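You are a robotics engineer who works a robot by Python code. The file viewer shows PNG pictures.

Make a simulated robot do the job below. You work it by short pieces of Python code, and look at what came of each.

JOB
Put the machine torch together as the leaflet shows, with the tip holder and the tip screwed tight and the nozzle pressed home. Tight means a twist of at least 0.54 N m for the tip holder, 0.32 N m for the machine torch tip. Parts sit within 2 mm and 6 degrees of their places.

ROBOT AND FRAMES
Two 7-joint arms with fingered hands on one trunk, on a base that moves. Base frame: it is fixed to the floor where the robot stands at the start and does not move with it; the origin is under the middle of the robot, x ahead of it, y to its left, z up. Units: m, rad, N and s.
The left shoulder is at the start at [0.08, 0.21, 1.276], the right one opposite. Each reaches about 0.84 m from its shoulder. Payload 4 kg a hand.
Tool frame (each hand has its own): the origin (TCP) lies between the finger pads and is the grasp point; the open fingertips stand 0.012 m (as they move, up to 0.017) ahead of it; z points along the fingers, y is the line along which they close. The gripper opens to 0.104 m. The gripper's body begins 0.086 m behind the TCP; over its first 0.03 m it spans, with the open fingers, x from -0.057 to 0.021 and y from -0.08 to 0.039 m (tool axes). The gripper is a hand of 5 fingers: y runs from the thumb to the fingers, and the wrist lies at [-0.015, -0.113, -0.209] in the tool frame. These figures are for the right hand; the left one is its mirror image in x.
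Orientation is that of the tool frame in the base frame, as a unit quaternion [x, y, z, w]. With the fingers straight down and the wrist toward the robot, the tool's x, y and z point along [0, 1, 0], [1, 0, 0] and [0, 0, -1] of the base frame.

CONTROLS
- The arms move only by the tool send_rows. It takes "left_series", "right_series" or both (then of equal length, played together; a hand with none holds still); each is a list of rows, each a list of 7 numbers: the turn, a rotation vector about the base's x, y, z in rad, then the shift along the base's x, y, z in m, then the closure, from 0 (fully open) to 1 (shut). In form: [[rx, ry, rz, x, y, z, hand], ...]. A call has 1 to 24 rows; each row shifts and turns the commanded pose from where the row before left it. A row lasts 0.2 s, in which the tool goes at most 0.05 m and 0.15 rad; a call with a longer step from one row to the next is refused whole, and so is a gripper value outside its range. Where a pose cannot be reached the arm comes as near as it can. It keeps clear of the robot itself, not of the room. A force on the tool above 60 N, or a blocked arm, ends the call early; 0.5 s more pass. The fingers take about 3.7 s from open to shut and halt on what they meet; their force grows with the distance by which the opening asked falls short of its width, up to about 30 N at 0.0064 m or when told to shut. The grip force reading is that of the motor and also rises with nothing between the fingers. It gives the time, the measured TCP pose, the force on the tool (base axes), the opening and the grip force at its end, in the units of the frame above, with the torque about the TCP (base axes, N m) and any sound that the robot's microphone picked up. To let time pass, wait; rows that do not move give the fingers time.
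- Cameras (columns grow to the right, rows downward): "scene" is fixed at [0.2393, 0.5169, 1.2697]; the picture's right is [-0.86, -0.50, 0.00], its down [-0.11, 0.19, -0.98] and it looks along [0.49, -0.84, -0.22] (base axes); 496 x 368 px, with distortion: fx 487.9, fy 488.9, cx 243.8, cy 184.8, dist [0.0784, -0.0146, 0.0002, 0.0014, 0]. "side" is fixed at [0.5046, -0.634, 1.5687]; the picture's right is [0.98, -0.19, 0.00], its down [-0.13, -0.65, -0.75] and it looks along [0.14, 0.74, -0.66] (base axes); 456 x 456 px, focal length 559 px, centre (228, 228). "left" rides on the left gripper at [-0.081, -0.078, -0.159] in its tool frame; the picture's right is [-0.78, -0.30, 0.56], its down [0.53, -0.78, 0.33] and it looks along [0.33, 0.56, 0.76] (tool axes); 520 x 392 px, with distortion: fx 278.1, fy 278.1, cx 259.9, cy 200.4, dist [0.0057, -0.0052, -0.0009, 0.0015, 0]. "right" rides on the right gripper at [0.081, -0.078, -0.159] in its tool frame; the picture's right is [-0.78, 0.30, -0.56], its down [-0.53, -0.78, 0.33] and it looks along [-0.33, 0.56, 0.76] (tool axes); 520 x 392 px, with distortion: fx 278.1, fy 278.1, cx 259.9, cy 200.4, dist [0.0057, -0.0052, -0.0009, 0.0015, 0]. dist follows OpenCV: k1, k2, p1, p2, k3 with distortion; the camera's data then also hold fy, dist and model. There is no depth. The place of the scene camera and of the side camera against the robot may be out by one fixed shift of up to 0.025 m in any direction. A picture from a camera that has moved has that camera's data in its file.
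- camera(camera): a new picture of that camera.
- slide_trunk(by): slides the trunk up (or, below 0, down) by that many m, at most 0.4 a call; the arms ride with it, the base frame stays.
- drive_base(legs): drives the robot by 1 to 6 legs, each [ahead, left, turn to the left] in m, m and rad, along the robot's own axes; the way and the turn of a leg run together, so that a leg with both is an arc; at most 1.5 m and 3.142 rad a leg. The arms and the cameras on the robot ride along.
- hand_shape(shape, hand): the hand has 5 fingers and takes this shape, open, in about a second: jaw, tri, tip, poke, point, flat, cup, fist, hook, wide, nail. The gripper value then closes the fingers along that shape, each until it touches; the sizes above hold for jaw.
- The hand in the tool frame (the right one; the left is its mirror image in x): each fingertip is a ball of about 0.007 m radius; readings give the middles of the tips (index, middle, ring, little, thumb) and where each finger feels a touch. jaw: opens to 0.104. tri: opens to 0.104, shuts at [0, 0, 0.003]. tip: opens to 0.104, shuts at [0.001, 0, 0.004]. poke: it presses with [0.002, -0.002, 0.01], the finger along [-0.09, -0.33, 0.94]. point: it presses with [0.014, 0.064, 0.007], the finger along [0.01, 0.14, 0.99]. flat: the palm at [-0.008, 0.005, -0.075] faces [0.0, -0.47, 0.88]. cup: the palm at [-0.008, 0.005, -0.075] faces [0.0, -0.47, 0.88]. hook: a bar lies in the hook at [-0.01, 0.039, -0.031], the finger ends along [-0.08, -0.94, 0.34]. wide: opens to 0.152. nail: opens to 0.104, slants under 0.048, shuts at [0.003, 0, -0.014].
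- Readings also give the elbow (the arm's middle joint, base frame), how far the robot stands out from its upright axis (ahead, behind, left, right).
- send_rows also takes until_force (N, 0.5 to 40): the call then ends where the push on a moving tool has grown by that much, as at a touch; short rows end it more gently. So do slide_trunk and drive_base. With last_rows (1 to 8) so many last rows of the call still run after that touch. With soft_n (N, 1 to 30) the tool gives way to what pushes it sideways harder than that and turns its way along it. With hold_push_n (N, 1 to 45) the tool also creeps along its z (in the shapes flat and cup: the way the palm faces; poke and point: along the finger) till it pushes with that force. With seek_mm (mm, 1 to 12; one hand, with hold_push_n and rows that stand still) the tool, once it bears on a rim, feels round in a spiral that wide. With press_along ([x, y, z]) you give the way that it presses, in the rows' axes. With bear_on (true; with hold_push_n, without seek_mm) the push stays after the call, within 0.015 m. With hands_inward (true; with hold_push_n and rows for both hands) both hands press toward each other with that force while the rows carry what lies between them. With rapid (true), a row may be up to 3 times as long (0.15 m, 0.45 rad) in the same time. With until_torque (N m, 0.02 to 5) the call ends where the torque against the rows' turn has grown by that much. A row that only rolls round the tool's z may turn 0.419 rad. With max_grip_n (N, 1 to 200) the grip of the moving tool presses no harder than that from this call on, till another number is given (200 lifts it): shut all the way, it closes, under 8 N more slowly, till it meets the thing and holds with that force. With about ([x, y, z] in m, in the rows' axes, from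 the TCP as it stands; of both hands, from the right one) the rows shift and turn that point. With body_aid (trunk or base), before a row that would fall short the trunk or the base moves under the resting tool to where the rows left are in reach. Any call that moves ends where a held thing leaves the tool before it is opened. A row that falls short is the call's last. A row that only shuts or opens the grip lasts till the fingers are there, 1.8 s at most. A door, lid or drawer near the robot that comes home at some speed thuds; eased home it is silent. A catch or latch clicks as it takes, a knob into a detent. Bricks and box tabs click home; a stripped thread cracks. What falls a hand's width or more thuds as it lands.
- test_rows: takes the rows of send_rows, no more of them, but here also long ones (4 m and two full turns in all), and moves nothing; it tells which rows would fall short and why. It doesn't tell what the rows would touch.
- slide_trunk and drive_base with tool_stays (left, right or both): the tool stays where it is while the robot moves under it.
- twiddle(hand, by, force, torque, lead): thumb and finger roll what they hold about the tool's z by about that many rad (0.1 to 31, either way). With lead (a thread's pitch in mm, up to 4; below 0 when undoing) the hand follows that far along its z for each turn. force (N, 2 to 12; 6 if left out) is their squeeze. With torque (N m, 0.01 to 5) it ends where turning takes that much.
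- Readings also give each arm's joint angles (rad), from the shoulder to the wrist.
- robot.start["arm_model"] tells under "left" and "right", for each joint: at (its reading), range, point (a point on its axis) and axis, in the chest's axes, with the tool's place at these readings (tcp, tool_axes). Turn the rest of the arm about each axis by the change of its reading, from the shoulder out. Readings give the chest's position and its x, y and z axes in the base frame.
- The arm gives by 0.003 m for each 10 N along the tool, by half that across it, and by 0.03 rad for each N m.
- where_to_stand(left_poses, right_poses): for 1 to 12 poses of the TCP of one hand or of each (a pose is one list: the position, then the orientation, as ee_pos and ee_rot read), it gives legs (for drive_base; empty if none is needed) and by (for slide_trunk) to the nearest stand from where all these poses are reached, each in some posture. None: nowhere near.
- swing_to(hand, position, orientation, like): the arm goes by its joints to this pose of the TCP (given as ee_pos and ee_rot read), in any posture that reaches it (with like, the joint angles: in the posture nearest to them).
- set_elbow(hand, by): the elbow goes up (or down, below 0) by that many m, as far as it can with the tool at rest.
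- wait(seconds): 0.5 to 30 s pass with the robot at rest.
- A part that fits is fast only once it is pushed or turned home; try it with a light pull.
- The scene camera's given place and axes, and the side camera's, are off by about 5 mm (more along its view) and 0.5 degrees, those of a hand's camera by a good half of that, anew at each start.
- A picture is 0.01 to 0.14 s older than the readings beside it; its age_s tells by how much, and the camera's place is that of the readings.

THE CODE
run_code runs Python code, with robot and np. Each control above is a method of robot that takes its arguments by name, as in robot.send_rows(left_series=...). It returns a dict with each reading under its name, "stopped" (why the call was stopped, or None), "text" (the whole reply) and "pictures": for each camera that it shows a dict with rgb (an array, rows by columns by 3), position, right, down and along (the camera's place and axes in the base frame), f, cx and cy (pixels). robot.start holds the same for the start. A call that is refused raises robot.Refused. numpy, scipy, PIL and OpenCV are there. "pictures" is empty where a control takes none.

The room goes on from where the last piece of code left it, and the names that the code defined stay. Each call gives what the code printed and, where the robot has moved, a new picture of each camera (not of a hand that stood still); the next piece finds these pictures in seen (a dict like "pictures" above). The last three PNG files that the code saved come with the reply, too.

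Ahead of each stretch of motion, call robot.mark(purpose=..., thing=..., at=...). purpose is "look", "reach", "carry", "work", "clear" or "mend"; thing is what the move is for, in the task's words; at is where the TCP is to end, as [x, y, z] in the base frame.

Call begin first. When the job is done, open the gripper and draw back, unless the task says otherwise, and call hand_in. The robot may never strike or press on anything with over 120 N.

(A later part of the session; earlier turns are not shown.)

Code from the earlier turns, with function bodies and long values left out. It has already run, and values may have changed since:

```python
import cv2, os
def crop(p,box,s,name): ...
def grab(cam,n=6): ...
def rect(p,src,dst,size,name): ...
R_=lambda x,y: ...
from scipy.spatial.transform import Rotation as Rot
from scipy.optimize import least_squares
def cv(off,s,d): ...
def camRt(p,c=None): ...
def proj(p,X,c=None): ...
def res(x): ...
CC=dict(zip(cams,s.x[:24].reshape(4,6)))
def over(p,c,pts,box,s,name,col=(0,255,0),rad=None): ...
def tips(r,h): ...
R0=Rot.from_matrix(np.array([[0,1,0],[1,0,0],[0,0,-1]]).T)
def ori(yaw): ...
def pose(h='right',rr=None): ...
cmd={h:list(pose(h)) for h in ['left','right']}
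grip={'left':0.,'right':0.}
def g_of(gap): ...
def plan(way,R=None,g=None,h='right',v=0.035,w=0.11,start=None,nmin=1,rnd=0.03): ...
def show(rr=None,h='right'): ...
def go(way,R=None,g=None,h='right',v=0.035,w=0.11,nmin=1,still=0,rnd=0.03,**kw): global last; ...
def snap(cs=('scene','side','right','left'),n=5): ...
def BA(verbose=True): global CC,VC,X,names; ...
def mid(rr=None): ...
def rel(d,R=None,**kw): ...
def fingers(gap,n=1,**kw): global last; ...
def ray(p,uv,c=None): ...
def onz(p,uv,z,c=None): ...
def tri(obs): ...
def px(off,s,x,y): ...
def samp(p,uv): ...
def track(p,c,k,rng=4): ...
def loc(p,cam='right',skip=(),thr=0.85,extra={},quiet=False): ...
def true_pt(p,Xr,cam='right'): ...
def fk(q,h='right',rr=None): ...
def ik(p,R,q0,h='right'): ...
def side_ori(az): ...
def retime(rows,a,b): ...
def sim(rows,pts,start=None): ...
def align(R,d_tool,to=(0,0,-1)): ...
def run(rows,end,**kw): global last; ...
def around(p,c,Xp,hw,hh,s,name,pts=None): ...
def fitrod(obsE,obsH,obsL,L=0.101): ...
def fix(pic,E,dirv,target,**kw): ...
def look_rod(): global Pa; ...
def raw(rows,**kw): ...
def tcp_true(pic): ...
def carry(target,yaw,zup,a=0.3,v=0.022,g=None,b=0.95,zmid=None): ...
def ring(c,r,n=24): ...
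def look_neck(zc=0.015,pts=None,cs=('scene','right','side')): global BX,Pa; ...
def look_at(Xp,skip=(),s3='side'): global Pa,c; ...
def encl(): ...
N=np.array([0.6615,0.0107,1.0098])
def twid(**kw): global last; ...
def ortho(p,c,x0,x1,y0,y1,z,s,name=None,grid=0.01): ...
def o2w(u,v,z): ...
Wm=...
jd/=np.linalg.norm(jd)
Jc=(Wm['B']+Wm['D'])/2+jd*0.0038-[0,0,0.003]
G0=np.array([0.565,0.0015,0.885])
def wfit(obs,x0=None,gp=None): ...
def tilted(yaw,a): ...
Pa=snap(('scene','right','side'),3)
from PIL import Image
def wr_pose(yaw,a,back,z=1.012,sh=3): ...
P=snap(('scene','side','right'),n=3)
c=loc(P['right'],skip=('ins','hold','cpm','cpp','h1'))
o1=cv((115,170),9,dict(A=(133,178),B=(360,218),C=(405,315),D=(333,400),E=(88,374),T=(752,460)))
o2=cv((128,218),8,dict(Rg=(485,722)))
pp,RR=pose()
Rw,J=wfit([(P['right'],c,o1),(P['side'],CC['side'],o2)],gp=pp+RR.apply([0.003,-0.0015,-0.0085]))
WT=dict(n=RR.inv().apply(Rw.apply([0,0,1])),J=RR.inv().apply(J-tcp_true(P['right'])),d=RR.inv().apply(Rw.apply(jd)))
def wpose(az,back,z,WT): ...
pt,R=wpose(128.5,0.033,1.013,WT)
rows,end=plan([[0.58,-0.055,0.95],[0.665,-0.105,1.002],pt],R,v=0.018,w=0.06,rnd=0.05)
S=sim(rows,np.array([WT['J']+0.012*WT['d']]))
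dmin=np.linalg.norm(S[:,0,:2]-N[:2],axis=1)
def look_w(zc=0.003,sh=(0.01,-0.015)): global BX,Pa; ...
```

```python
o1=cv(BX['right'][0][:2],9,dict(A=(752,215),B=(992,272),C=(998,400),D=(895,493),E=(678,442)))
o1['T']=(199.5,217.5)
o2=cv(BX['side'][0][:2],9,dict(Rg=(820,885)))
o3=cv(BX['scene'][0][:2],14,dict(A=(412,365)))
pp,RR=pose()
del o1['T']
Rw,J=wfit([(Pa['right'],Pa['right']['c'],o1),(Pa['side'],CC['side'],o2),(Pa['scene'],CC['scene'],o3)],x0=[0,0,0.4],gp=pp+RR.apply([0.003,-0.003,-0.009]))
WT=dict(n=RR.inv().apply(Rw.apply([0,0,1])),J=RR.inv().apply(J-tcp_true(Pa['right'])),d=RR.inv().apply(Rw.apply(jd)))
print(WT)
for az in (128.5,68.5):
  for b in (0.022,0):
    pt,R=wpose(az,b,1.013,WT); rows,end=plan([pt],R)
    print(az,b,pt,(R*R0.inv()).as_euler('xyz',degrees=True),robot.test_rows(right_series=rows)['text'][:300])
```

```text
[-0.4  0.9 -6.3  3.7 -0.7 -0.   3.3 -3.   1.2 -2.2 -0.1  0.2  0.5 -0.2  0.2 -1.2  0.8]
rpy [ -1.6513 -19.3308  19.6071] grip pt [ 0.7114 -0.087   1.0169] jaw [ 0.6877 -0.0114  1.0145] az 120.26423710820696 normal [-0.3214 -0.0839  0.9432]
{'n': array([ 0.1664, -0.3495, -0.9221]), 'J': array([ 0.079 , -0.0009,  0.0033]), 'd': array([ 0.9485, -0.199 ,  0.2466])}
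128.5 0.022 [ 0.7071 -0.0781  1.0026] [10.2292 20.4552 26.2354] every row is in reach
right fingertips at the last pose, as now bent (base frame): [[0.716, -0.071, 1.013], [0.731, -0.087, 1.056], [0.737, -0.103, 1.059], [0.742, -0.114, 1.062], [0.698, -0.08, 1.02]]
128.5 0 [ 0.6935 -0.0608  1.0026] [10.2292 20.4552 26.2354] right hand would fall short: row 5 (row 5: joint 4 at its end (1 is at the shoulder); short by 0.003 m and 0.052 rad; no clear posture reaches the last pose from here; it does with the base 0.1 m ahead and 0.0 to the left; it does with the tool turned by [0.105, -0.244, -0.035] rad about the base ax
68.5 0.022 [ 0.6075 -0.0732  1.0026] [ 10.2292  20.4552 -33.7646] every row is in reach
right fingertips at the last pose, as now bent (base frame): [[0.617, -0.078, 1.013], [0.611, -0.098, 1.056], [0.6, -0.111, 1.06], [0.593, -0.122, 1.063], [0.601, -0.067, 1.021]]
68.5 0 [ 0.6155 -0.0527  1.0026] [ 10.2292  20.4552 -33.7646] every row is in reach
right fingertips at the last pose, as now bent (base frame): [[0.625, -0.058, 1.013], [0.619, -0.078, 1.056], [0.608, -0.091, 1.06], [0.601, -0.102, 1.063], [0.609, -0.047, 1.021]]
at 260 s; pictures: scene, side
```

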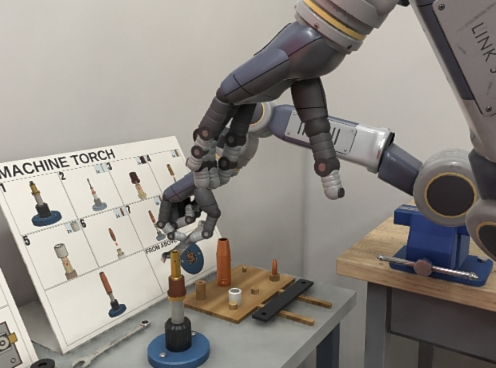

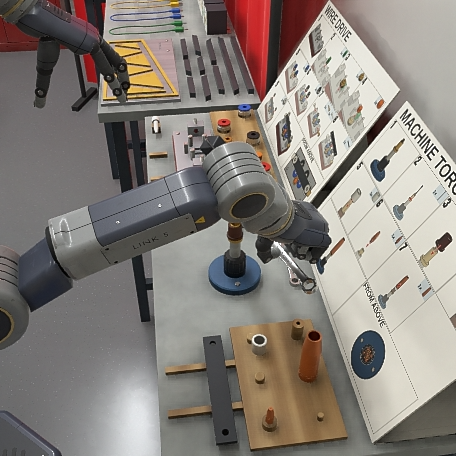

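```python
Rw_prev=Rot.from_euler('xyz',[-6.6557,15.9276,4.7378],degrees=True); gp_prev=np.array([0.5664,-0.0093,0.9049])
out=[(133,178),(140,148),(200,118),(280,102),(360,110),(430,142),(490,190),(535,255),(545,320),(525,400),(470,465),(400,500),(330,517),(250,515),(170,488),(110,445),(80,400),(88,374),(333,400),(405,315),(360,218)]
uv=np.array([px((115,170),9,*q) for q in out]); t,d=ray(P['right'],uv,P['right']['c'])
tl=Rw_prev.inv().apply(t-gp_prev)+G0; dl=Rw_prev.inv().apply(d)
HEAD=tl+dl*((0.887-tl[2])/dl[:,2])[:,None]
def draw_w(pic,c,box,s,Rw,g,name,HEAD=HEAD,th=0.006):
    im=np.array(Image.fromarray(pic['rgb']).crop(box).resize(((box[2]-box[0])*s,(box[3]-box[1])*s),Image.LANCZOS))
    for dz,col in ((0,(0,200,0)),(-th,(255,0,0))):
        q=(proj(pic,Rw.apply(HEAD+[0,0,dz]-G0)+g,c)+.5-box[:2])*s
        cv2.polylines(im,[q.astype(np.int32)],True,col,1)
    Image.fromarray(im).save(name)
def wfit2(obs,gp,x0):
    def T_(x,Pt): return Rot.from_rotvec(x[:3]).apply(np.array(Pt)-G0)+x[3:]
    def f(x): return np.r_[np.concatenate([(proj(p,T_(x,Wm[k]),c)[0]-uv)/0.5 for p,c,o in obs for k,uv in o.items()]),(x[3:]-gp)/0.002]
    s=least_squares(f,np.r_[x0,gp],x_scale=.001); print(s.fun.round(1))
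    Rw=Rot.from_rotvec(s.x[:3]); d=Rw.apply(jd)
    print('grip pt',s.x[3:],'jaw',T_(s.x,Jc),'az',np.degrees(np.arctan2(d[1],d[0])),'normal',Rw.apply([0,0,1]))
    return Rw,T_(s.x,Jc),s.x[3:]
Rw,J,g_=wfit2([(Pa['right'],Pa['right']['c'],o1),(Pa['side'],CC['side'],o2),(Pa['scene'],CC['scene'],o3)],pp+RR.apply([0.003,-0.003,-0.009]),[0,0,0.4])
draw_w(Pa['right'],Pa['right']['c'],(115,160,195,230),12,Rw,g_,'a.png')
draw_w(Pa['scene'],CC['scene'],BX['scene'][0],14,Rw,g_,'b.png')
```

```text
[ 0.1  0.8 -5.7  3.7 -0.2  0.1  3.7 -2.8  1.6 -2.1 -0.4  0.4  0.8 -0.9  0.1 -1.3  1. ]
grip pt [ 0.7112 -0.0873  1.0172] jaw [ 0.6877 -0.0116  1.0149] az 120.16771194752792 normal [-0.3233 -0.0854  0.9424]
at 260 s; pictures: a.png, b.png
```

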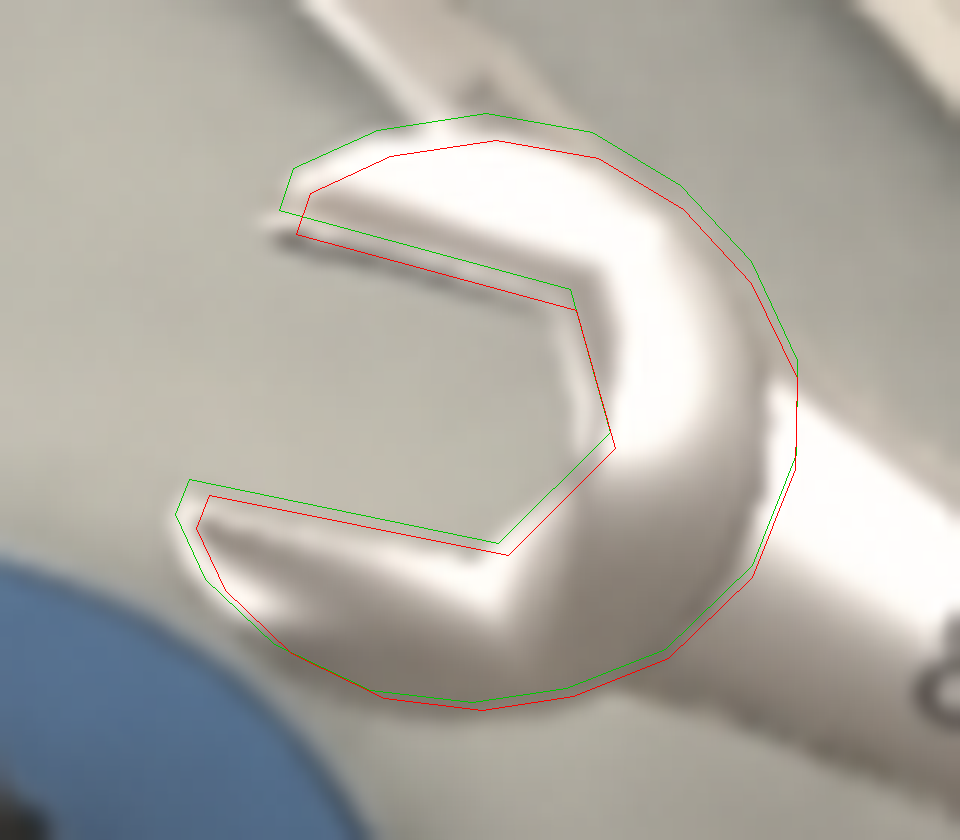

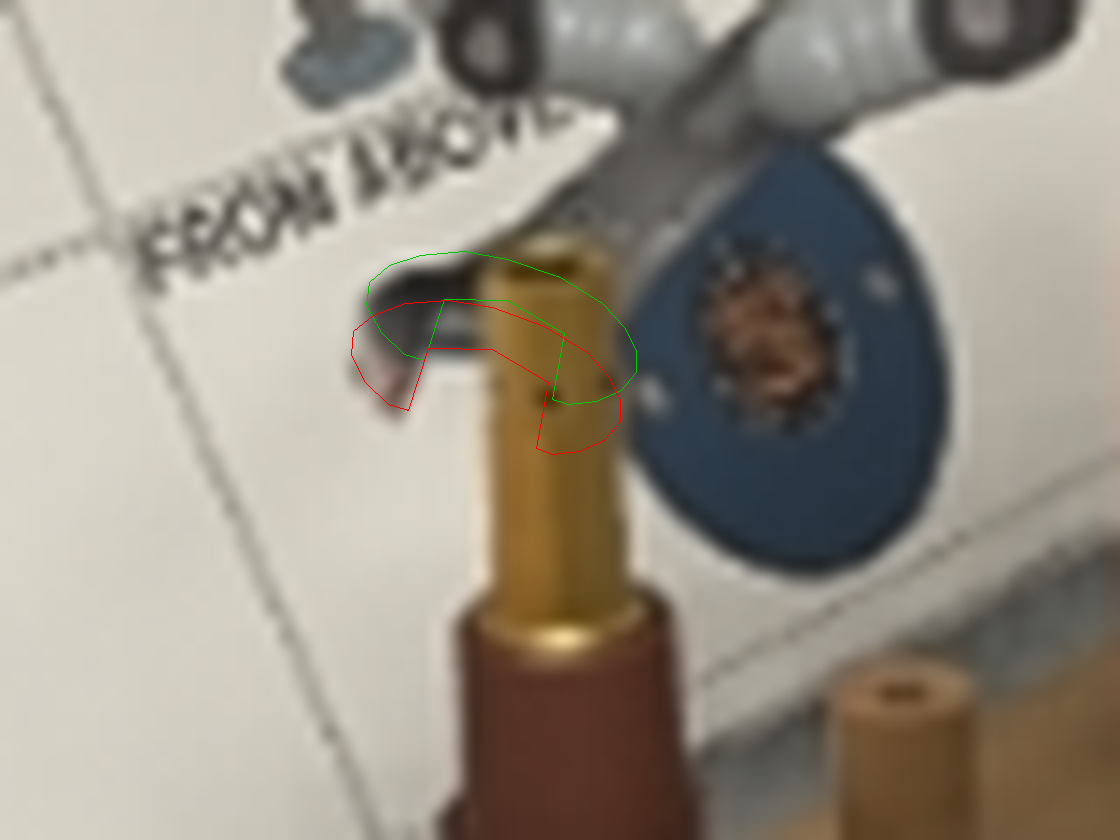

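```python
o1=cv((115,160),12,dict(A=(262,222),B=(555,310),C=(583,450),D=(470,555),E=(180,485)))
o3=cv(BX['scene'][0][:2],14,dict(A=(408,368)))
Rw,J,g_=wfit2([(Pa['right'],Pa['right']['c'],o1),(Pa['side'],CC['side'],o2),(Pa['scene'],CC['scene'],o3)],pp+RR.apply([0.003,-0.003,-0.009]),[0,0,0.4])
draw_w(Pa['right'],Pa['right']['c'],(115,160,215,240),10,Rw,g_,'a.png')
draw_w(Pa['scene'],CC['scene'],BX['scene'][0],14,Rw,g_,'b.png')
print((proj(Pa['right'],Rw.apply(Wm['T']-G0)+g_,Pa['right']['c'])+.5-[115,160])*10)
WT=dict(n=RR.inv().apply(Rw.apply([0,0,1])),J=RR.inv().apply(J-tcp_true(Pa['right'])),d=RR.inv().apply(Rw.apply(jd)))
print(WT)
```

```text
[ 0.5 -1.3 -1.  -0.3  1.2  0.3  1.1 -0.2 -1.5  0.5  0.   0.1  1.7  1.5 -0.2 -1.2  0.3]
grip pt [ 0.7105 -0.0869  1.0158] jaw [ 0.6865 -0.0114  1.0136] az 120.95505672643246 normal [-0.1647 -0.0369  0.9857]
[[856.8967 577.2131]]
{'n': array([ 0.168 , -0.1868, -0.9679]), 'J': array([ 0.0792, -0.002 ,  0.0042]), 'd': array([ 0.9551, -0.2122,  0.2067])}
at 260 s; pictures: a.png, b.png
```

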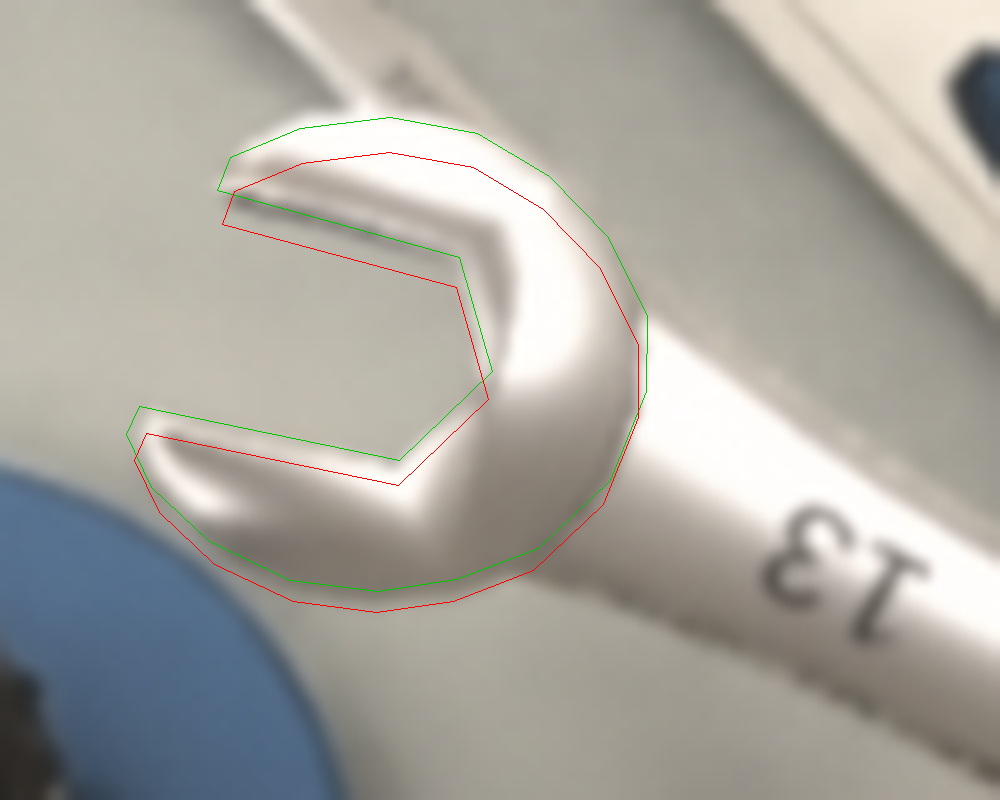

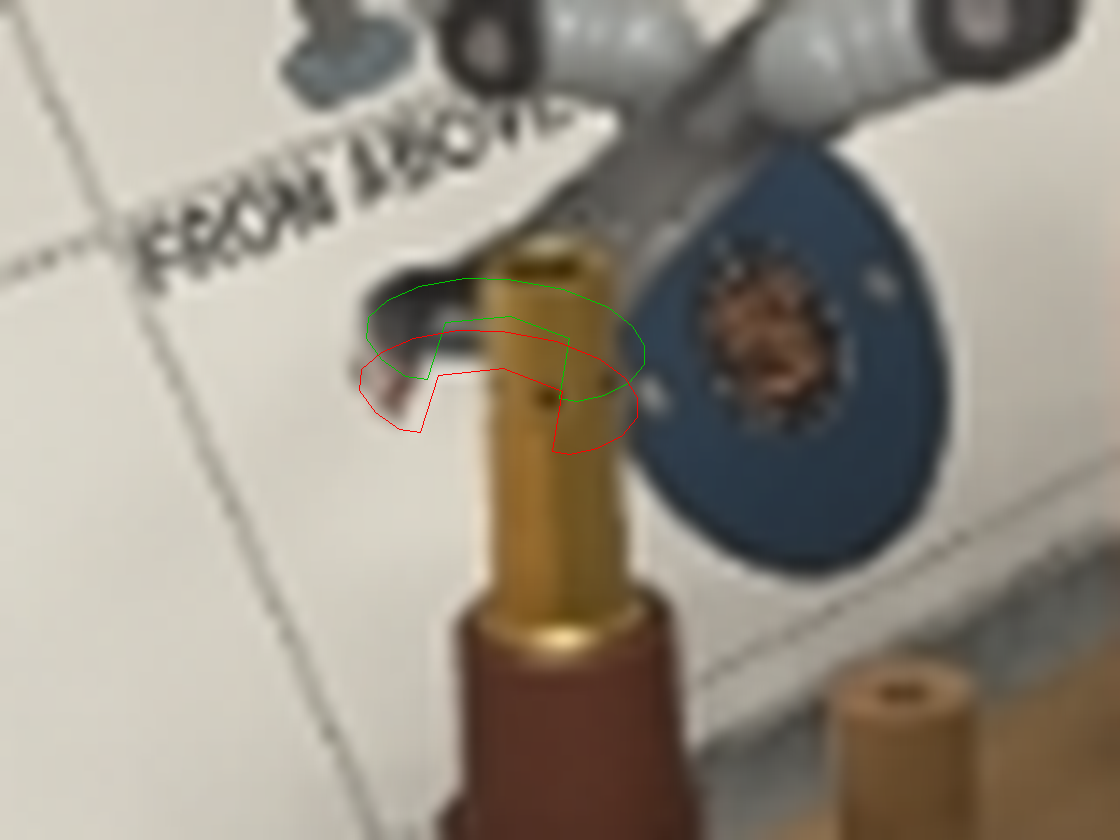

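```python
WT=dict(n=np.array([0.167,-0.36,-0.918]),J=np.array([0.0792,-0.0012,0.0033]),d=np.array([0.9485,-0.202,0.2517]))
def wpath(az,back,z,WT,n,off=np.zeros(3)):
    p0,Ra=cmd['right']; p1,Rb=wpose(az,back,z,WT); p1=p1+off
    J0=p0+Ra.apply(WT['J']); J1=p1+Rb.apply(WT['J'])
    u=np.linspace(0,1,n+1); u=0.4*u+0.6*(3*u*u-2*u**3); rv=(Rb*Ra.inv()).as_rotvec()
    Js=J0+u[:,None]*(J1-J0)
    r0,r1=np.linalg.norm(J0[:2]-N[:2]),np.linalg.norm(J1[:2]-N[:2])
    if min(r0,r1)>0.015:
        e=Js[:,:2]-N[:2]; Js[:,:2]=N[:2]+e/np.linalg.norm(e,axis=1)[:,None]*(r0+u*(r1-r0))[:,None]
    Q=np.array([Js[i]-(Rot.from_rotvec(rv*u[i])*Ra).apply(WT['J']) for i in range(n+1)])
    return [list(map(float,np.r_[rv*(u[i+1]-u[i]),Q[i+1]-Q[i],grip['right']])) for i in range(n)],[p1,Rb]
rows,end=wpath(68.5,0.026,1.0135,WT,12)
S=sim(rows,np.array([[0.081,-0.078,-0.159],[-0.015,-0.113,-0.209]])); print(np.linalg.norm(S-[0.51,0.118,1.185],axis=2).min(0),np.abs(np.array(rows)).max(0))
t_=robot.test_rows(right_series=rows)['text']; assert t_.startswith('every'),t_
robot.mark(purpose='carry',thing='13 mm wrench',at=wpose(68.5,0,1.013,WT)[0].tolist())
run(rows,end)
look_w(sh=(-0.005,-0.013))
```

```text
[0.1862 0.2288] [0.0081 0.0384 0.0985 0.0129 0.004  0.0011 1.    ]
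t 263.4 pos [ 0.6056 -0.078   1.0017] rpy [ 10.2   21.23 -34.01] F [0.9, -0.4, -0.1] T [0.0, -0.01, 0.01] gap 0.0048 gf 8.0 stop None
  idx [0.0039, 0.0082, -0.014] th [0.0043, -0.0137, -0.0136] q [-0.204, 0.902, -0.042, 1.157, -0.079, -1.759, 0.89]
   right_touch [[0.0044, 0.0041, -0.0128], None, None, None, [0.0017, -0.0085, -0.0078]]
   right joints allow a turn about the tool's z of [1.047, -2.269]
loc right [ 0.0006 -0.0006  0.      0.0001  0.0002  0.0001] {'w8': [0.0, 0.0]}
tcp [ 0.6053 -0.0782  1.0017] cmd [ 0.6058 -0.077   1.0029]
a.png (62, 134, 192, 234) 9
b.png (143, 235, 223, 295) 14
c.png (208, 187, 308, 307) 9
at 263 s; pictures: scene, right, side, a.png, b.png, c.png
```

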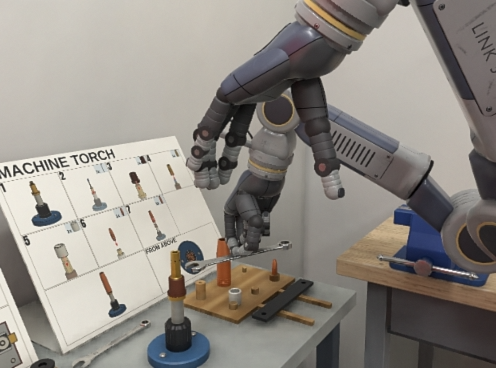

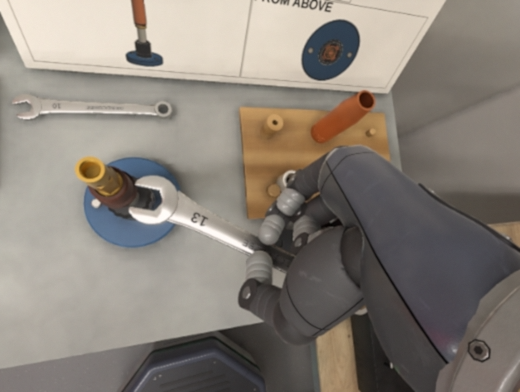

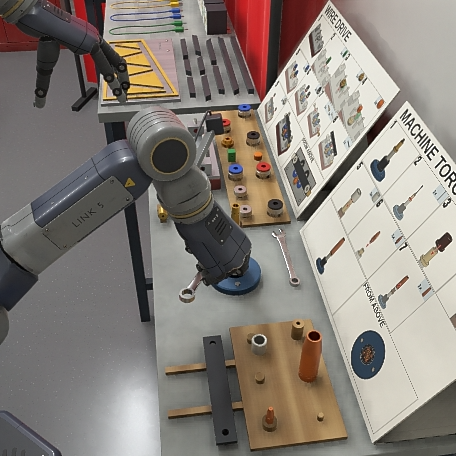

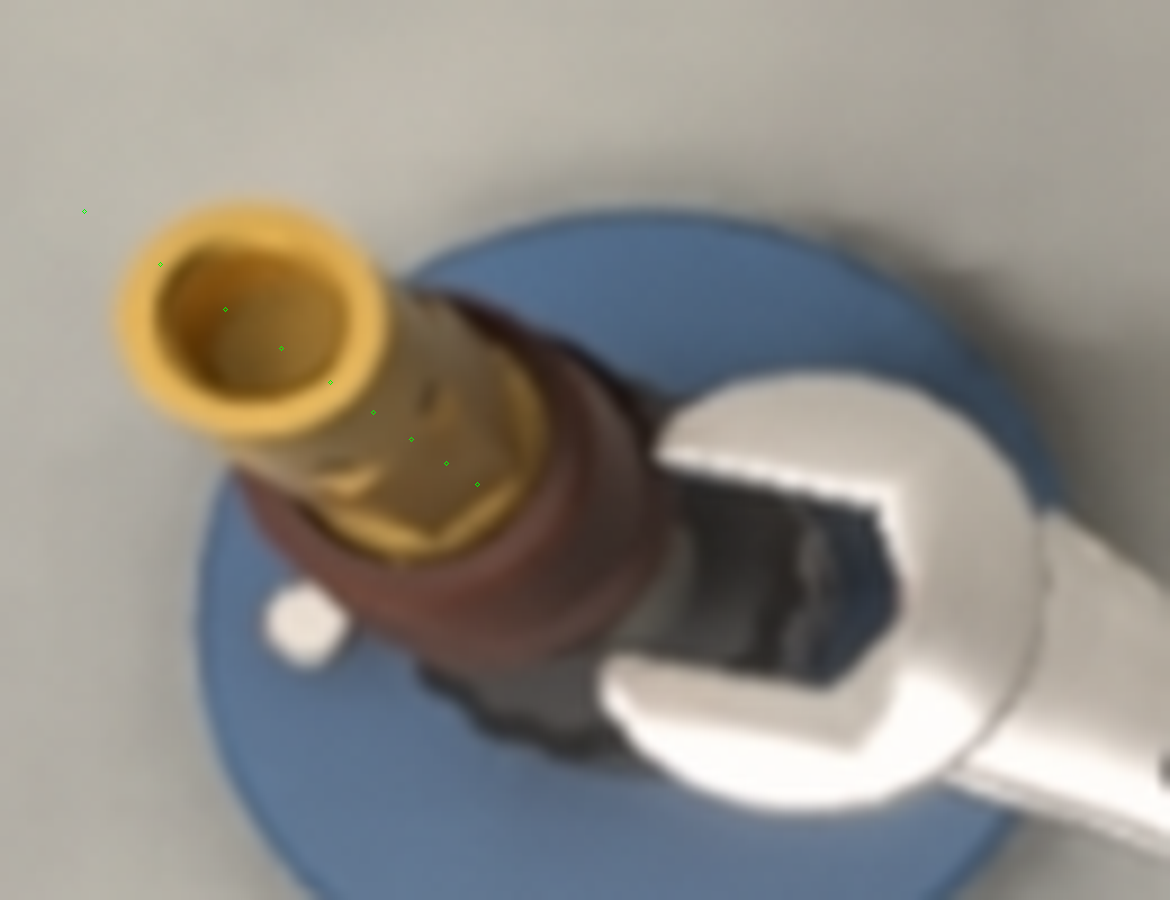

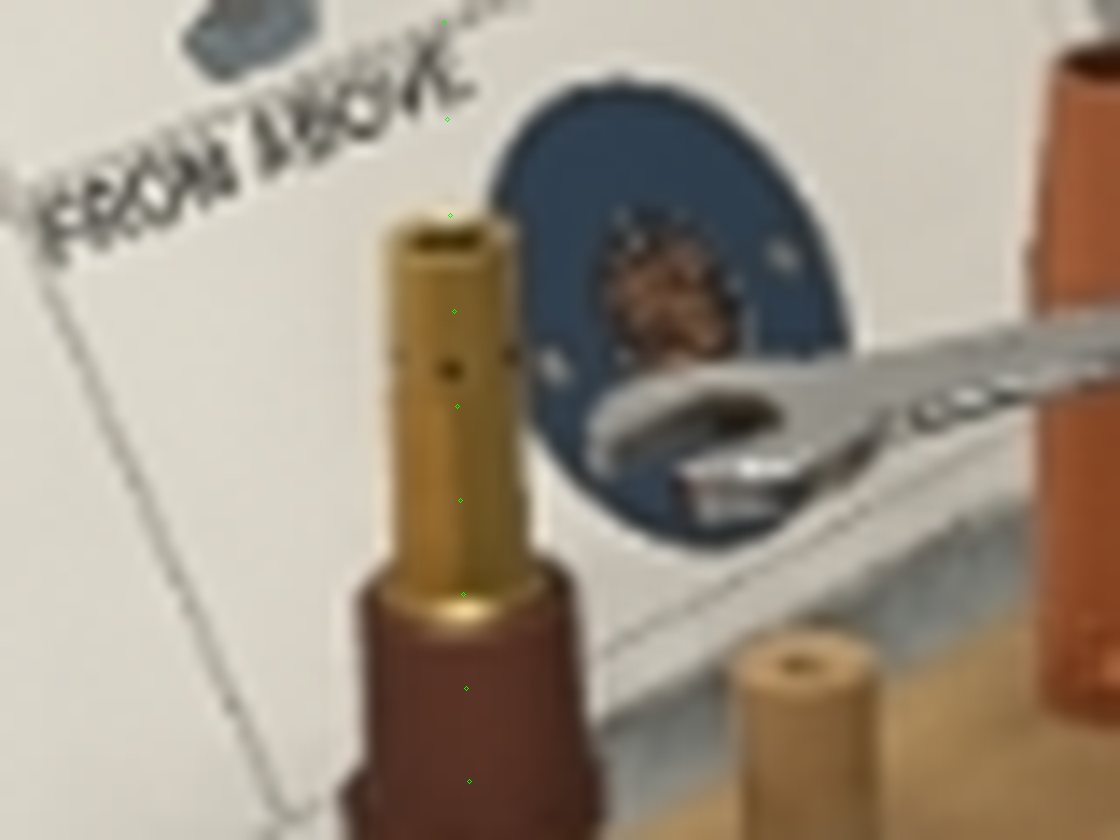

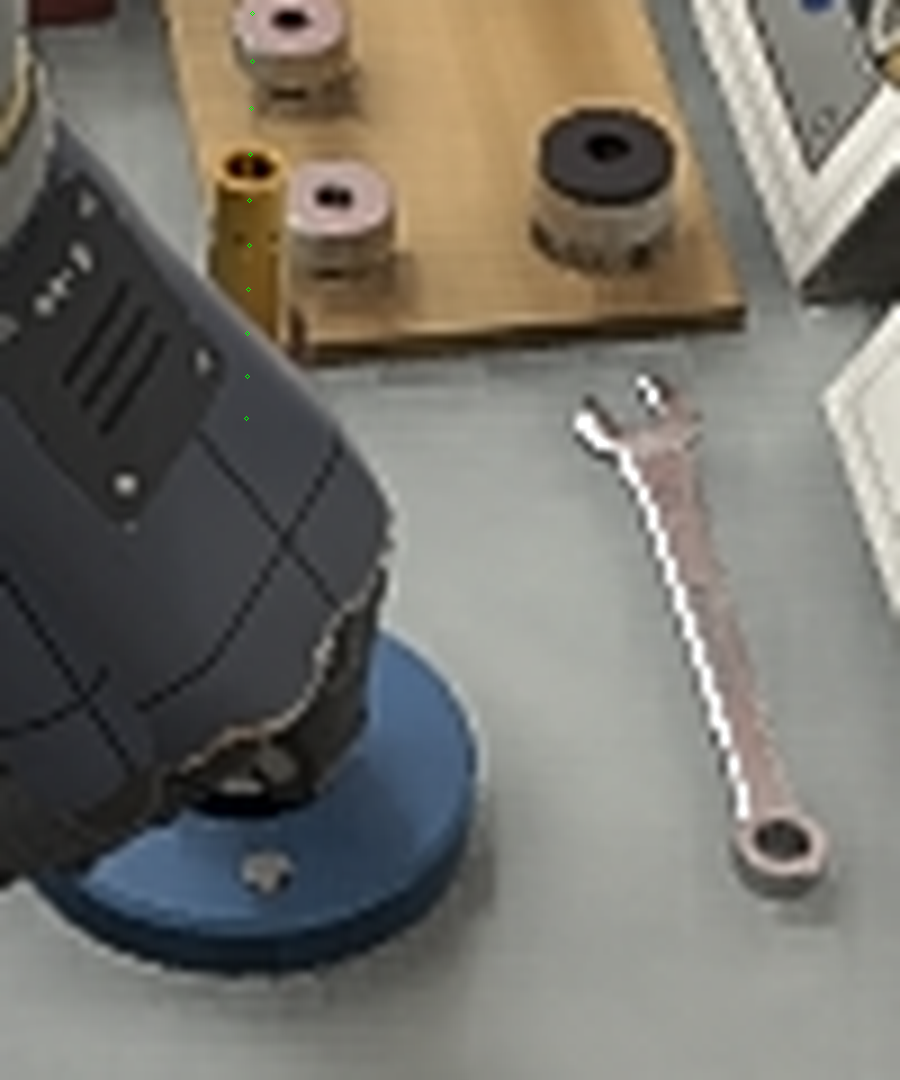

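```python
pp,RR=pose()
o1=cv(BX['right'][0][:2],9,dict(A=(657,462),B=(878,508),C=(902,612),D=(828,686),E=(607,655)))
o3=cv(BX['scene'][0][:2],14,dict(A=(603,442),E=(678,468)))
print(crop(Pa['scene'],(260,225,310,265),16,'c.png'))
Rw,J,g_=wfit2([(Pa['right'],Pa['right']['c'],o1),(Pa['side'],CC['side'],dict(Rg=(186.8,294))),(Pa['scene'],CC['scene'],dict(o3,Rg=(285,242.6)))],pp+RR.apply([0.003,-0.003,-0.009]),[0,0,-0.5])
draw_w(Pa['scene'],CC['scene'],BX['scene'][0],14,Rw,g_,'b.png')
def hexpts(a0,z,r=0.0075): return [np.r_[N[:2]+r*np.array([np.cos(np.radians(a0+60*k)),np.sin(np.radians(a0+60*k))]),z] for k in range(6)]
draw_w(Pa['right'],Pa['right']['c'],BX['right'][0],9,Rw,g_,'a.png')
im=np.array(Image.open('a.png'))
for z in (1.0018,1.022):
    q=(proj(Pa['right'],hexpts(8.5,z),Pa['right']['c'])+.5-BX['right'][0][:2])*9; cv2.polylines(im,[q.astype(np.int32)],True,(0,255,255),1)
Image.fromarray(im).save('a.png')
```

```text
None
[ 1.  -2.2 -1.   0.4  1.5  0.4  0.1  1.6 -1.   0.4  0.4 -0.8 -0.8  0.8  0.  -0.5 -0.9  0.6 -1.  -1.6 -0.3]
grip pt [ 0.6049 -0.0805  1.011 ] jaw [ 0.6469 -0.0133  1.0083] az 71.06158539595855 normal [ 0.1598 -0.0746  0.9843]
at 263 s; pictures: c.png, b.png, a.png
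```

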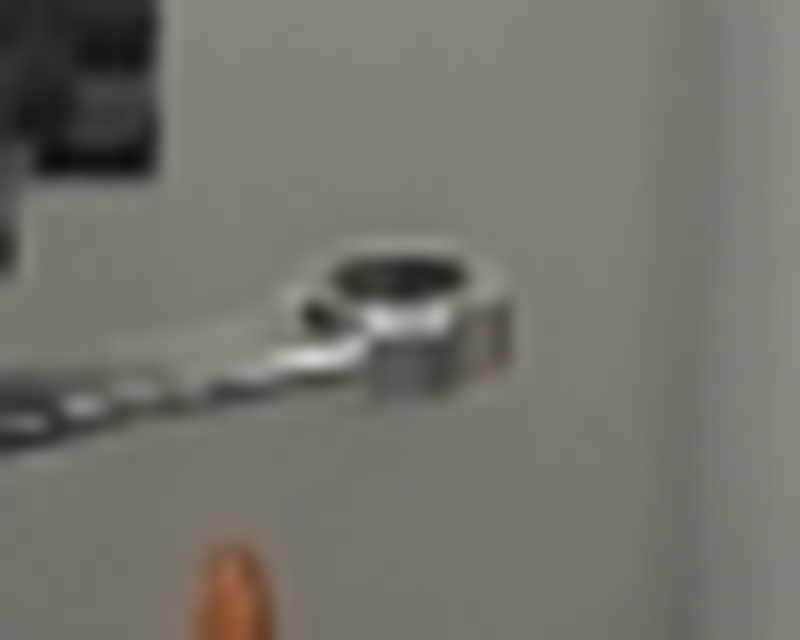

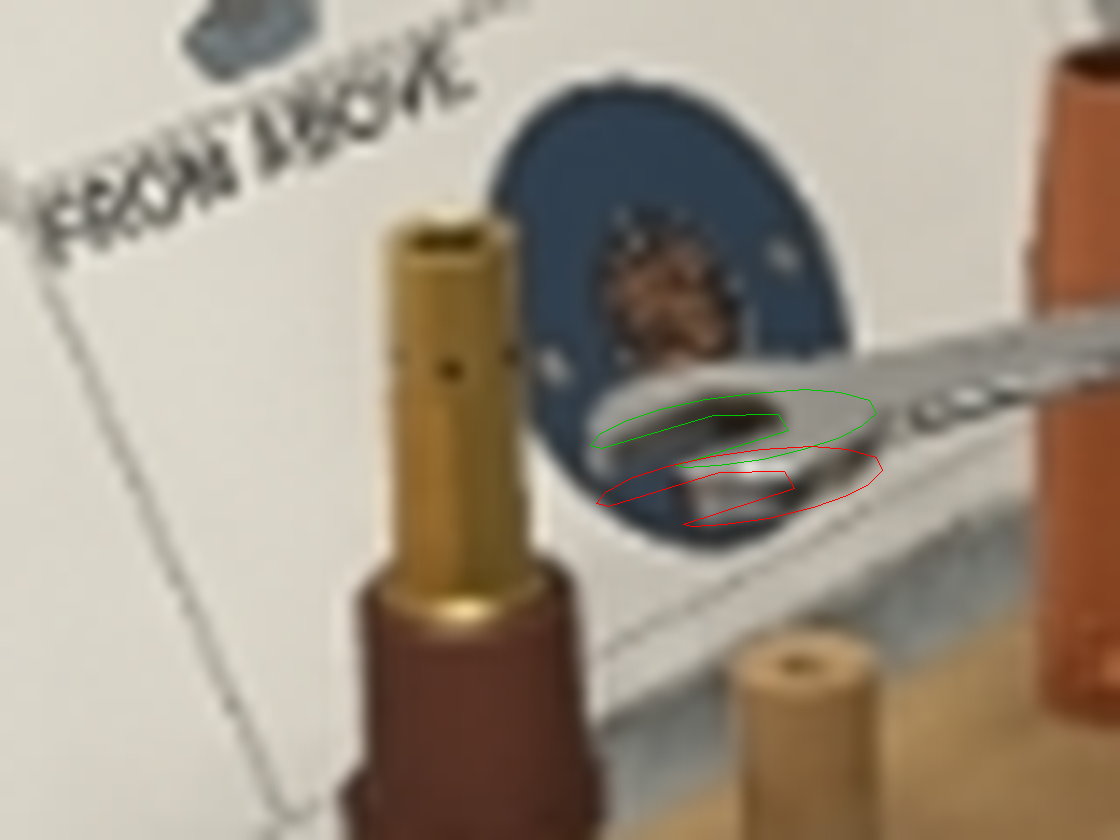

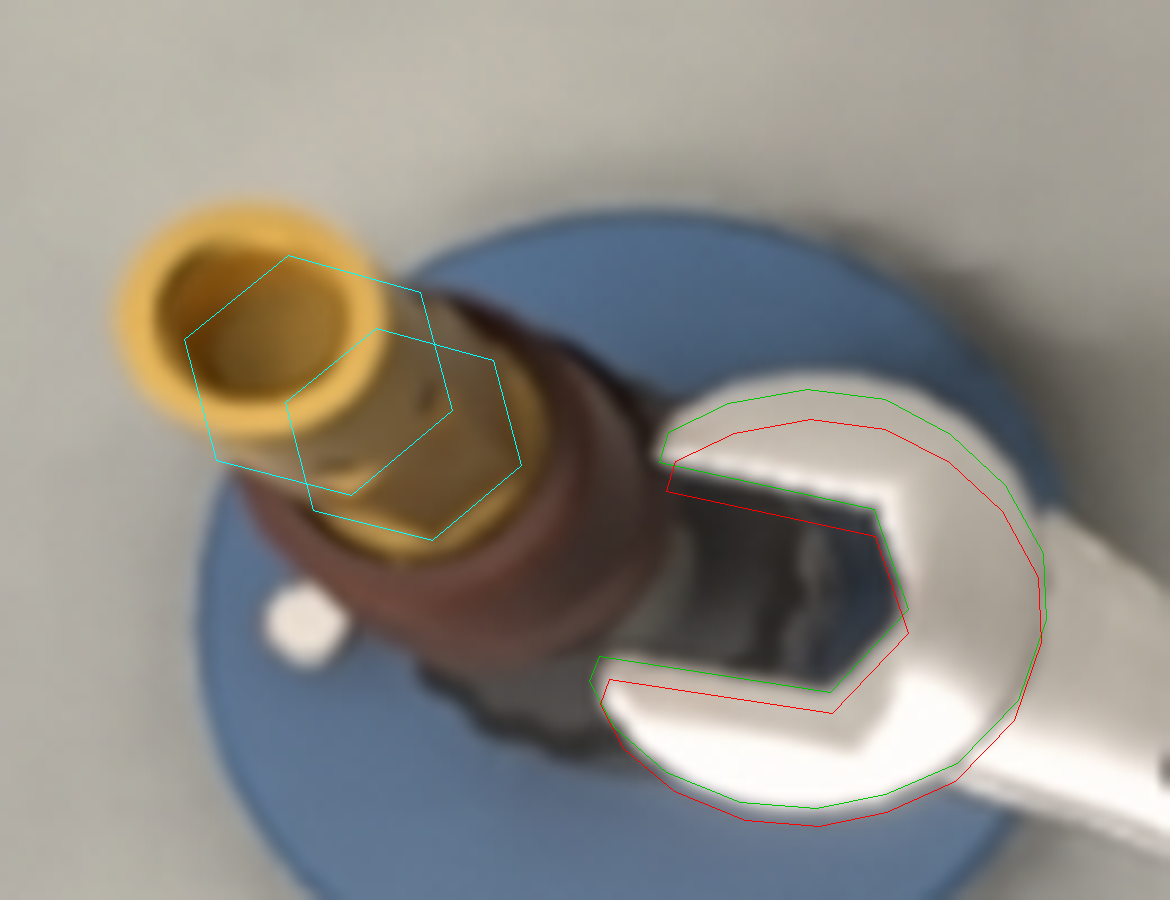

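```python
Wm['F']=HEAD[4]; Wm['G']=HEAD[12]
o1=cv(BX['right'][0][:2],9,dict(A=(657,455),B=(880,500),C=(904,608),D=(828,686),E=(607,655),F=(885,380),G=(820,810)))
o3=cv(BX['scene'][0][:2],14,dict(A=(603,432),E=(678,466),B=(712,398),F=(712,365)))
Rw,J,g_=wfit2([(Pa['right'],Pa['right']['c'],o1),(Pa['side'],CC['side'],dict(Rg=(186.8,294))),(Pa['scene'],CC['scene'],dict(o3,Rg=px((260,225),16,403,282)))],pp+RR.apply([0.003,-0.003,-0.009]),[0,0,-0.5])
draw_w(Pa['scene'],CC['scene'],BX['scene'][0],14,Rw,g_,'b.png',th=0.005)
draw_w(Pa['right'],Pa['right']['c'],BX['right'][0],9,Rw,g_,'a.png',th=0.005)
WT=dict(n=RR.inv().apply(Rw.apply([0,0,1])),J=RR.inv().apply(J-tcp_true(Pa['right'])),d=RR.inv().apply(Rw.apply(jd))); print(WT)
d=np.array([np.cos(np.radians(68.5)),np.sin(np.radians(68.5)),0]); e=np.r_[N[:2],1.012]-J; print('ahead',e@d,'left',np.cross(d,e)[2],'up',e[2])
```

```text
[ 0.7 -2.2 -1.2  0.4  1.6  0.4  0.8  1.5 -0.1  0.9  0.1  1.1  0.3  0.2  0.  -1.1 -0.8 -0.8  0.4 -0.1  0.1 -0.9 -7.5  1.3  0.1  0.9 -0.7 -1.9  0.3]
grip pt [ 0.6055 -0.0811  1.0121] jaw [ 0.6473 -0.0138  1.0096] az 71.48591900007723 normal [0.025  0.0072 0.9997]
{'n': array([ 0.1856, -0.3465, -0.9195]), 'J': array([ 0.077 , -0.004 ,  0.0068]), 'd': array([ 0.9288, -0.2437,  0.2793])}
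ahead 0.027976603869149897 left -0.004230795486688489 up 0.0023795959130306077
at 263 s; pictures: b.png, a.png
```

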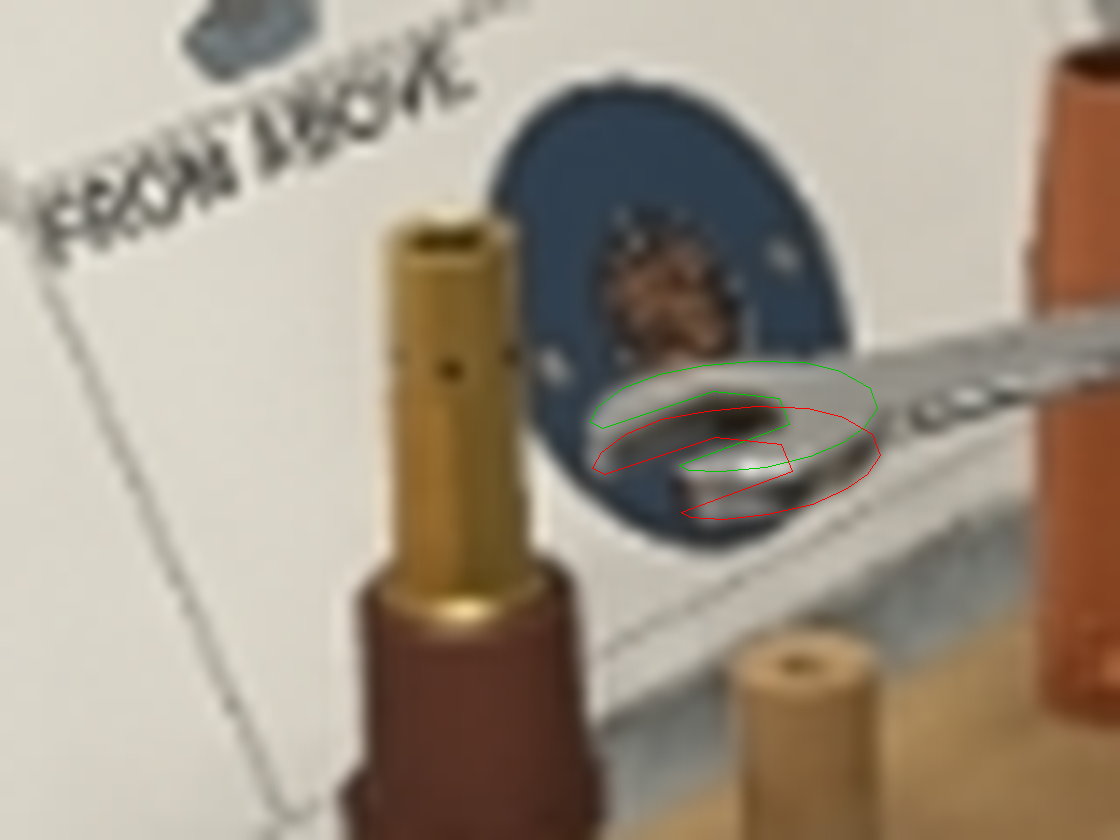

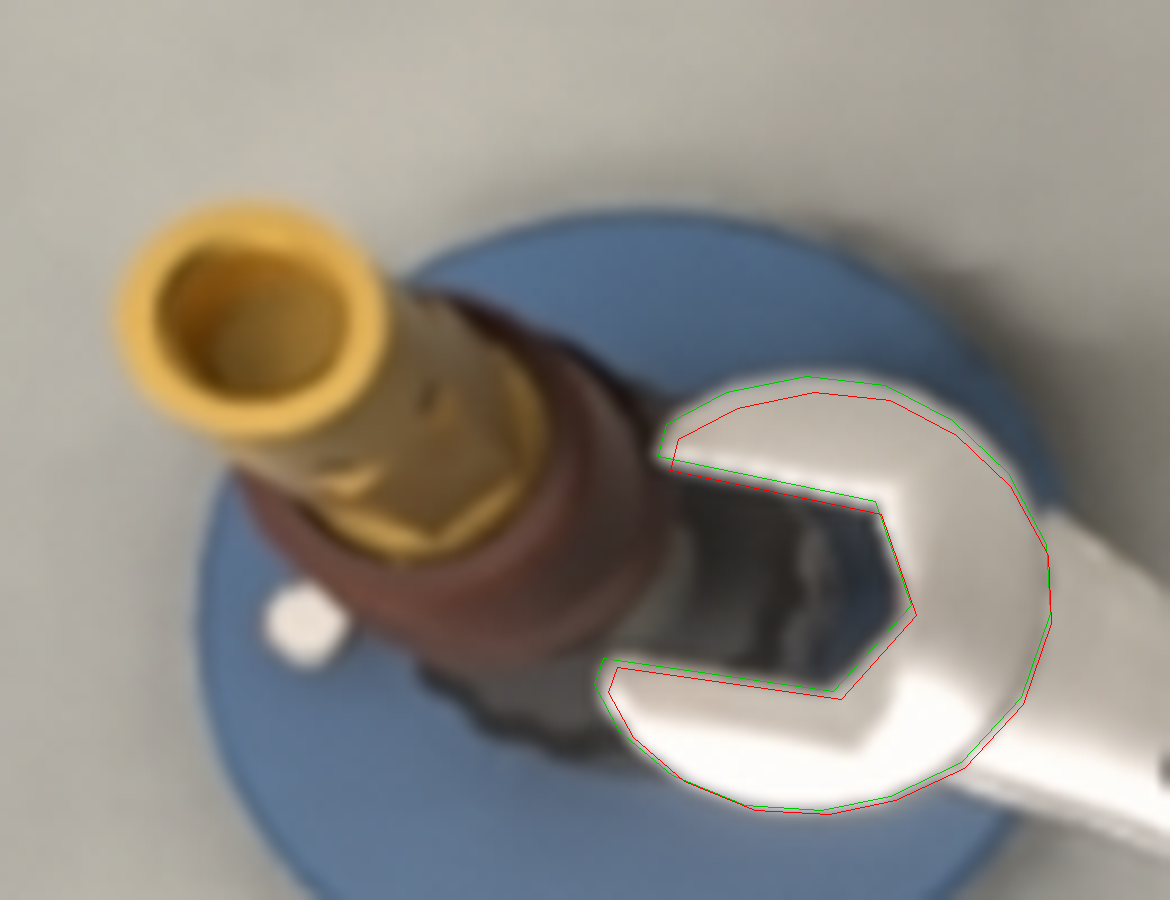

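```python
off=cmd['right'][0]-tcp_true(Pa['right'])
rows,end=wpath(68.0,0.0165,1.013,WT,4,off+np.array([0.0004,-0.00015,0]))
print(np.array(rows).sum(0))
run(rows,end,until_force=3)
def look_w(zc=0.003,sh=(-0.003,-0.008),a0=8.5):
    global Pa,BX
    Pa=snap(('scene','right'),n=4); c=loc(Pa['right'],skip=('ins','peg2','hold','noz','dif','peg1','cpm','cpp','h1')); Pa['right']['c']=c; print('tcp',tcp_true(Pa['right']),'cmd',cmd['right'][0])
    pts=[N+[0,0,z] for z in np.arange(-0.03,0.061,0.01)]
    C_=N+[sh[0],sh[1],zc]
    BX={'right':(around(Pa['right'],c,C_,50,40,11,'a.png',pts),11),'scene':(around(Pa['scene'],CC['scene'],C_,36,28,15,'b.png',pts),15)}
look_w()
```

```text
[ 0.0063 -0.0222 -0.0605  0.0048  0.0117  0.0019  4.    ]
t 265.0 pos [ 0.6103 -0.0655  1.0045] rpy [ 11.19  20.47 -37.04] F [0.4, 0.1, -0.5] T [-0.01, -0.02, 0.0] gap 0.0048 gf 7.1 stop None
  idx [0.0039, 0.0082, -0.014] th [0.0043, -0.0137, -0.0136] q [-0.234, 0.906, -0.04, 1.152, -0.105, -1.742, 0.972]
   right_touch [[0.0039, 0.0043, -0.0116], None, None, None, [0.0027, -0.0097, -0.0072]]
   right joints allow a turn about the tool's z of [1.047, -2.269]
loc right [-0.0001 -0.0024  0.0005  0.0008  0.0001 -0.0004] {'w8': [-0.1, 0.1], 'stand': [0.3, -0.1]}
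tcp [ 0.61   -0.0666  1.0052] cmd [ 0.6106 -0.0653  1.0047]
a.png (86, 154, 186, 234) 11
b.png (144, 238, 216, 294) 15
at 265 s; pictures: scene, right, side, a.png, b.png
```

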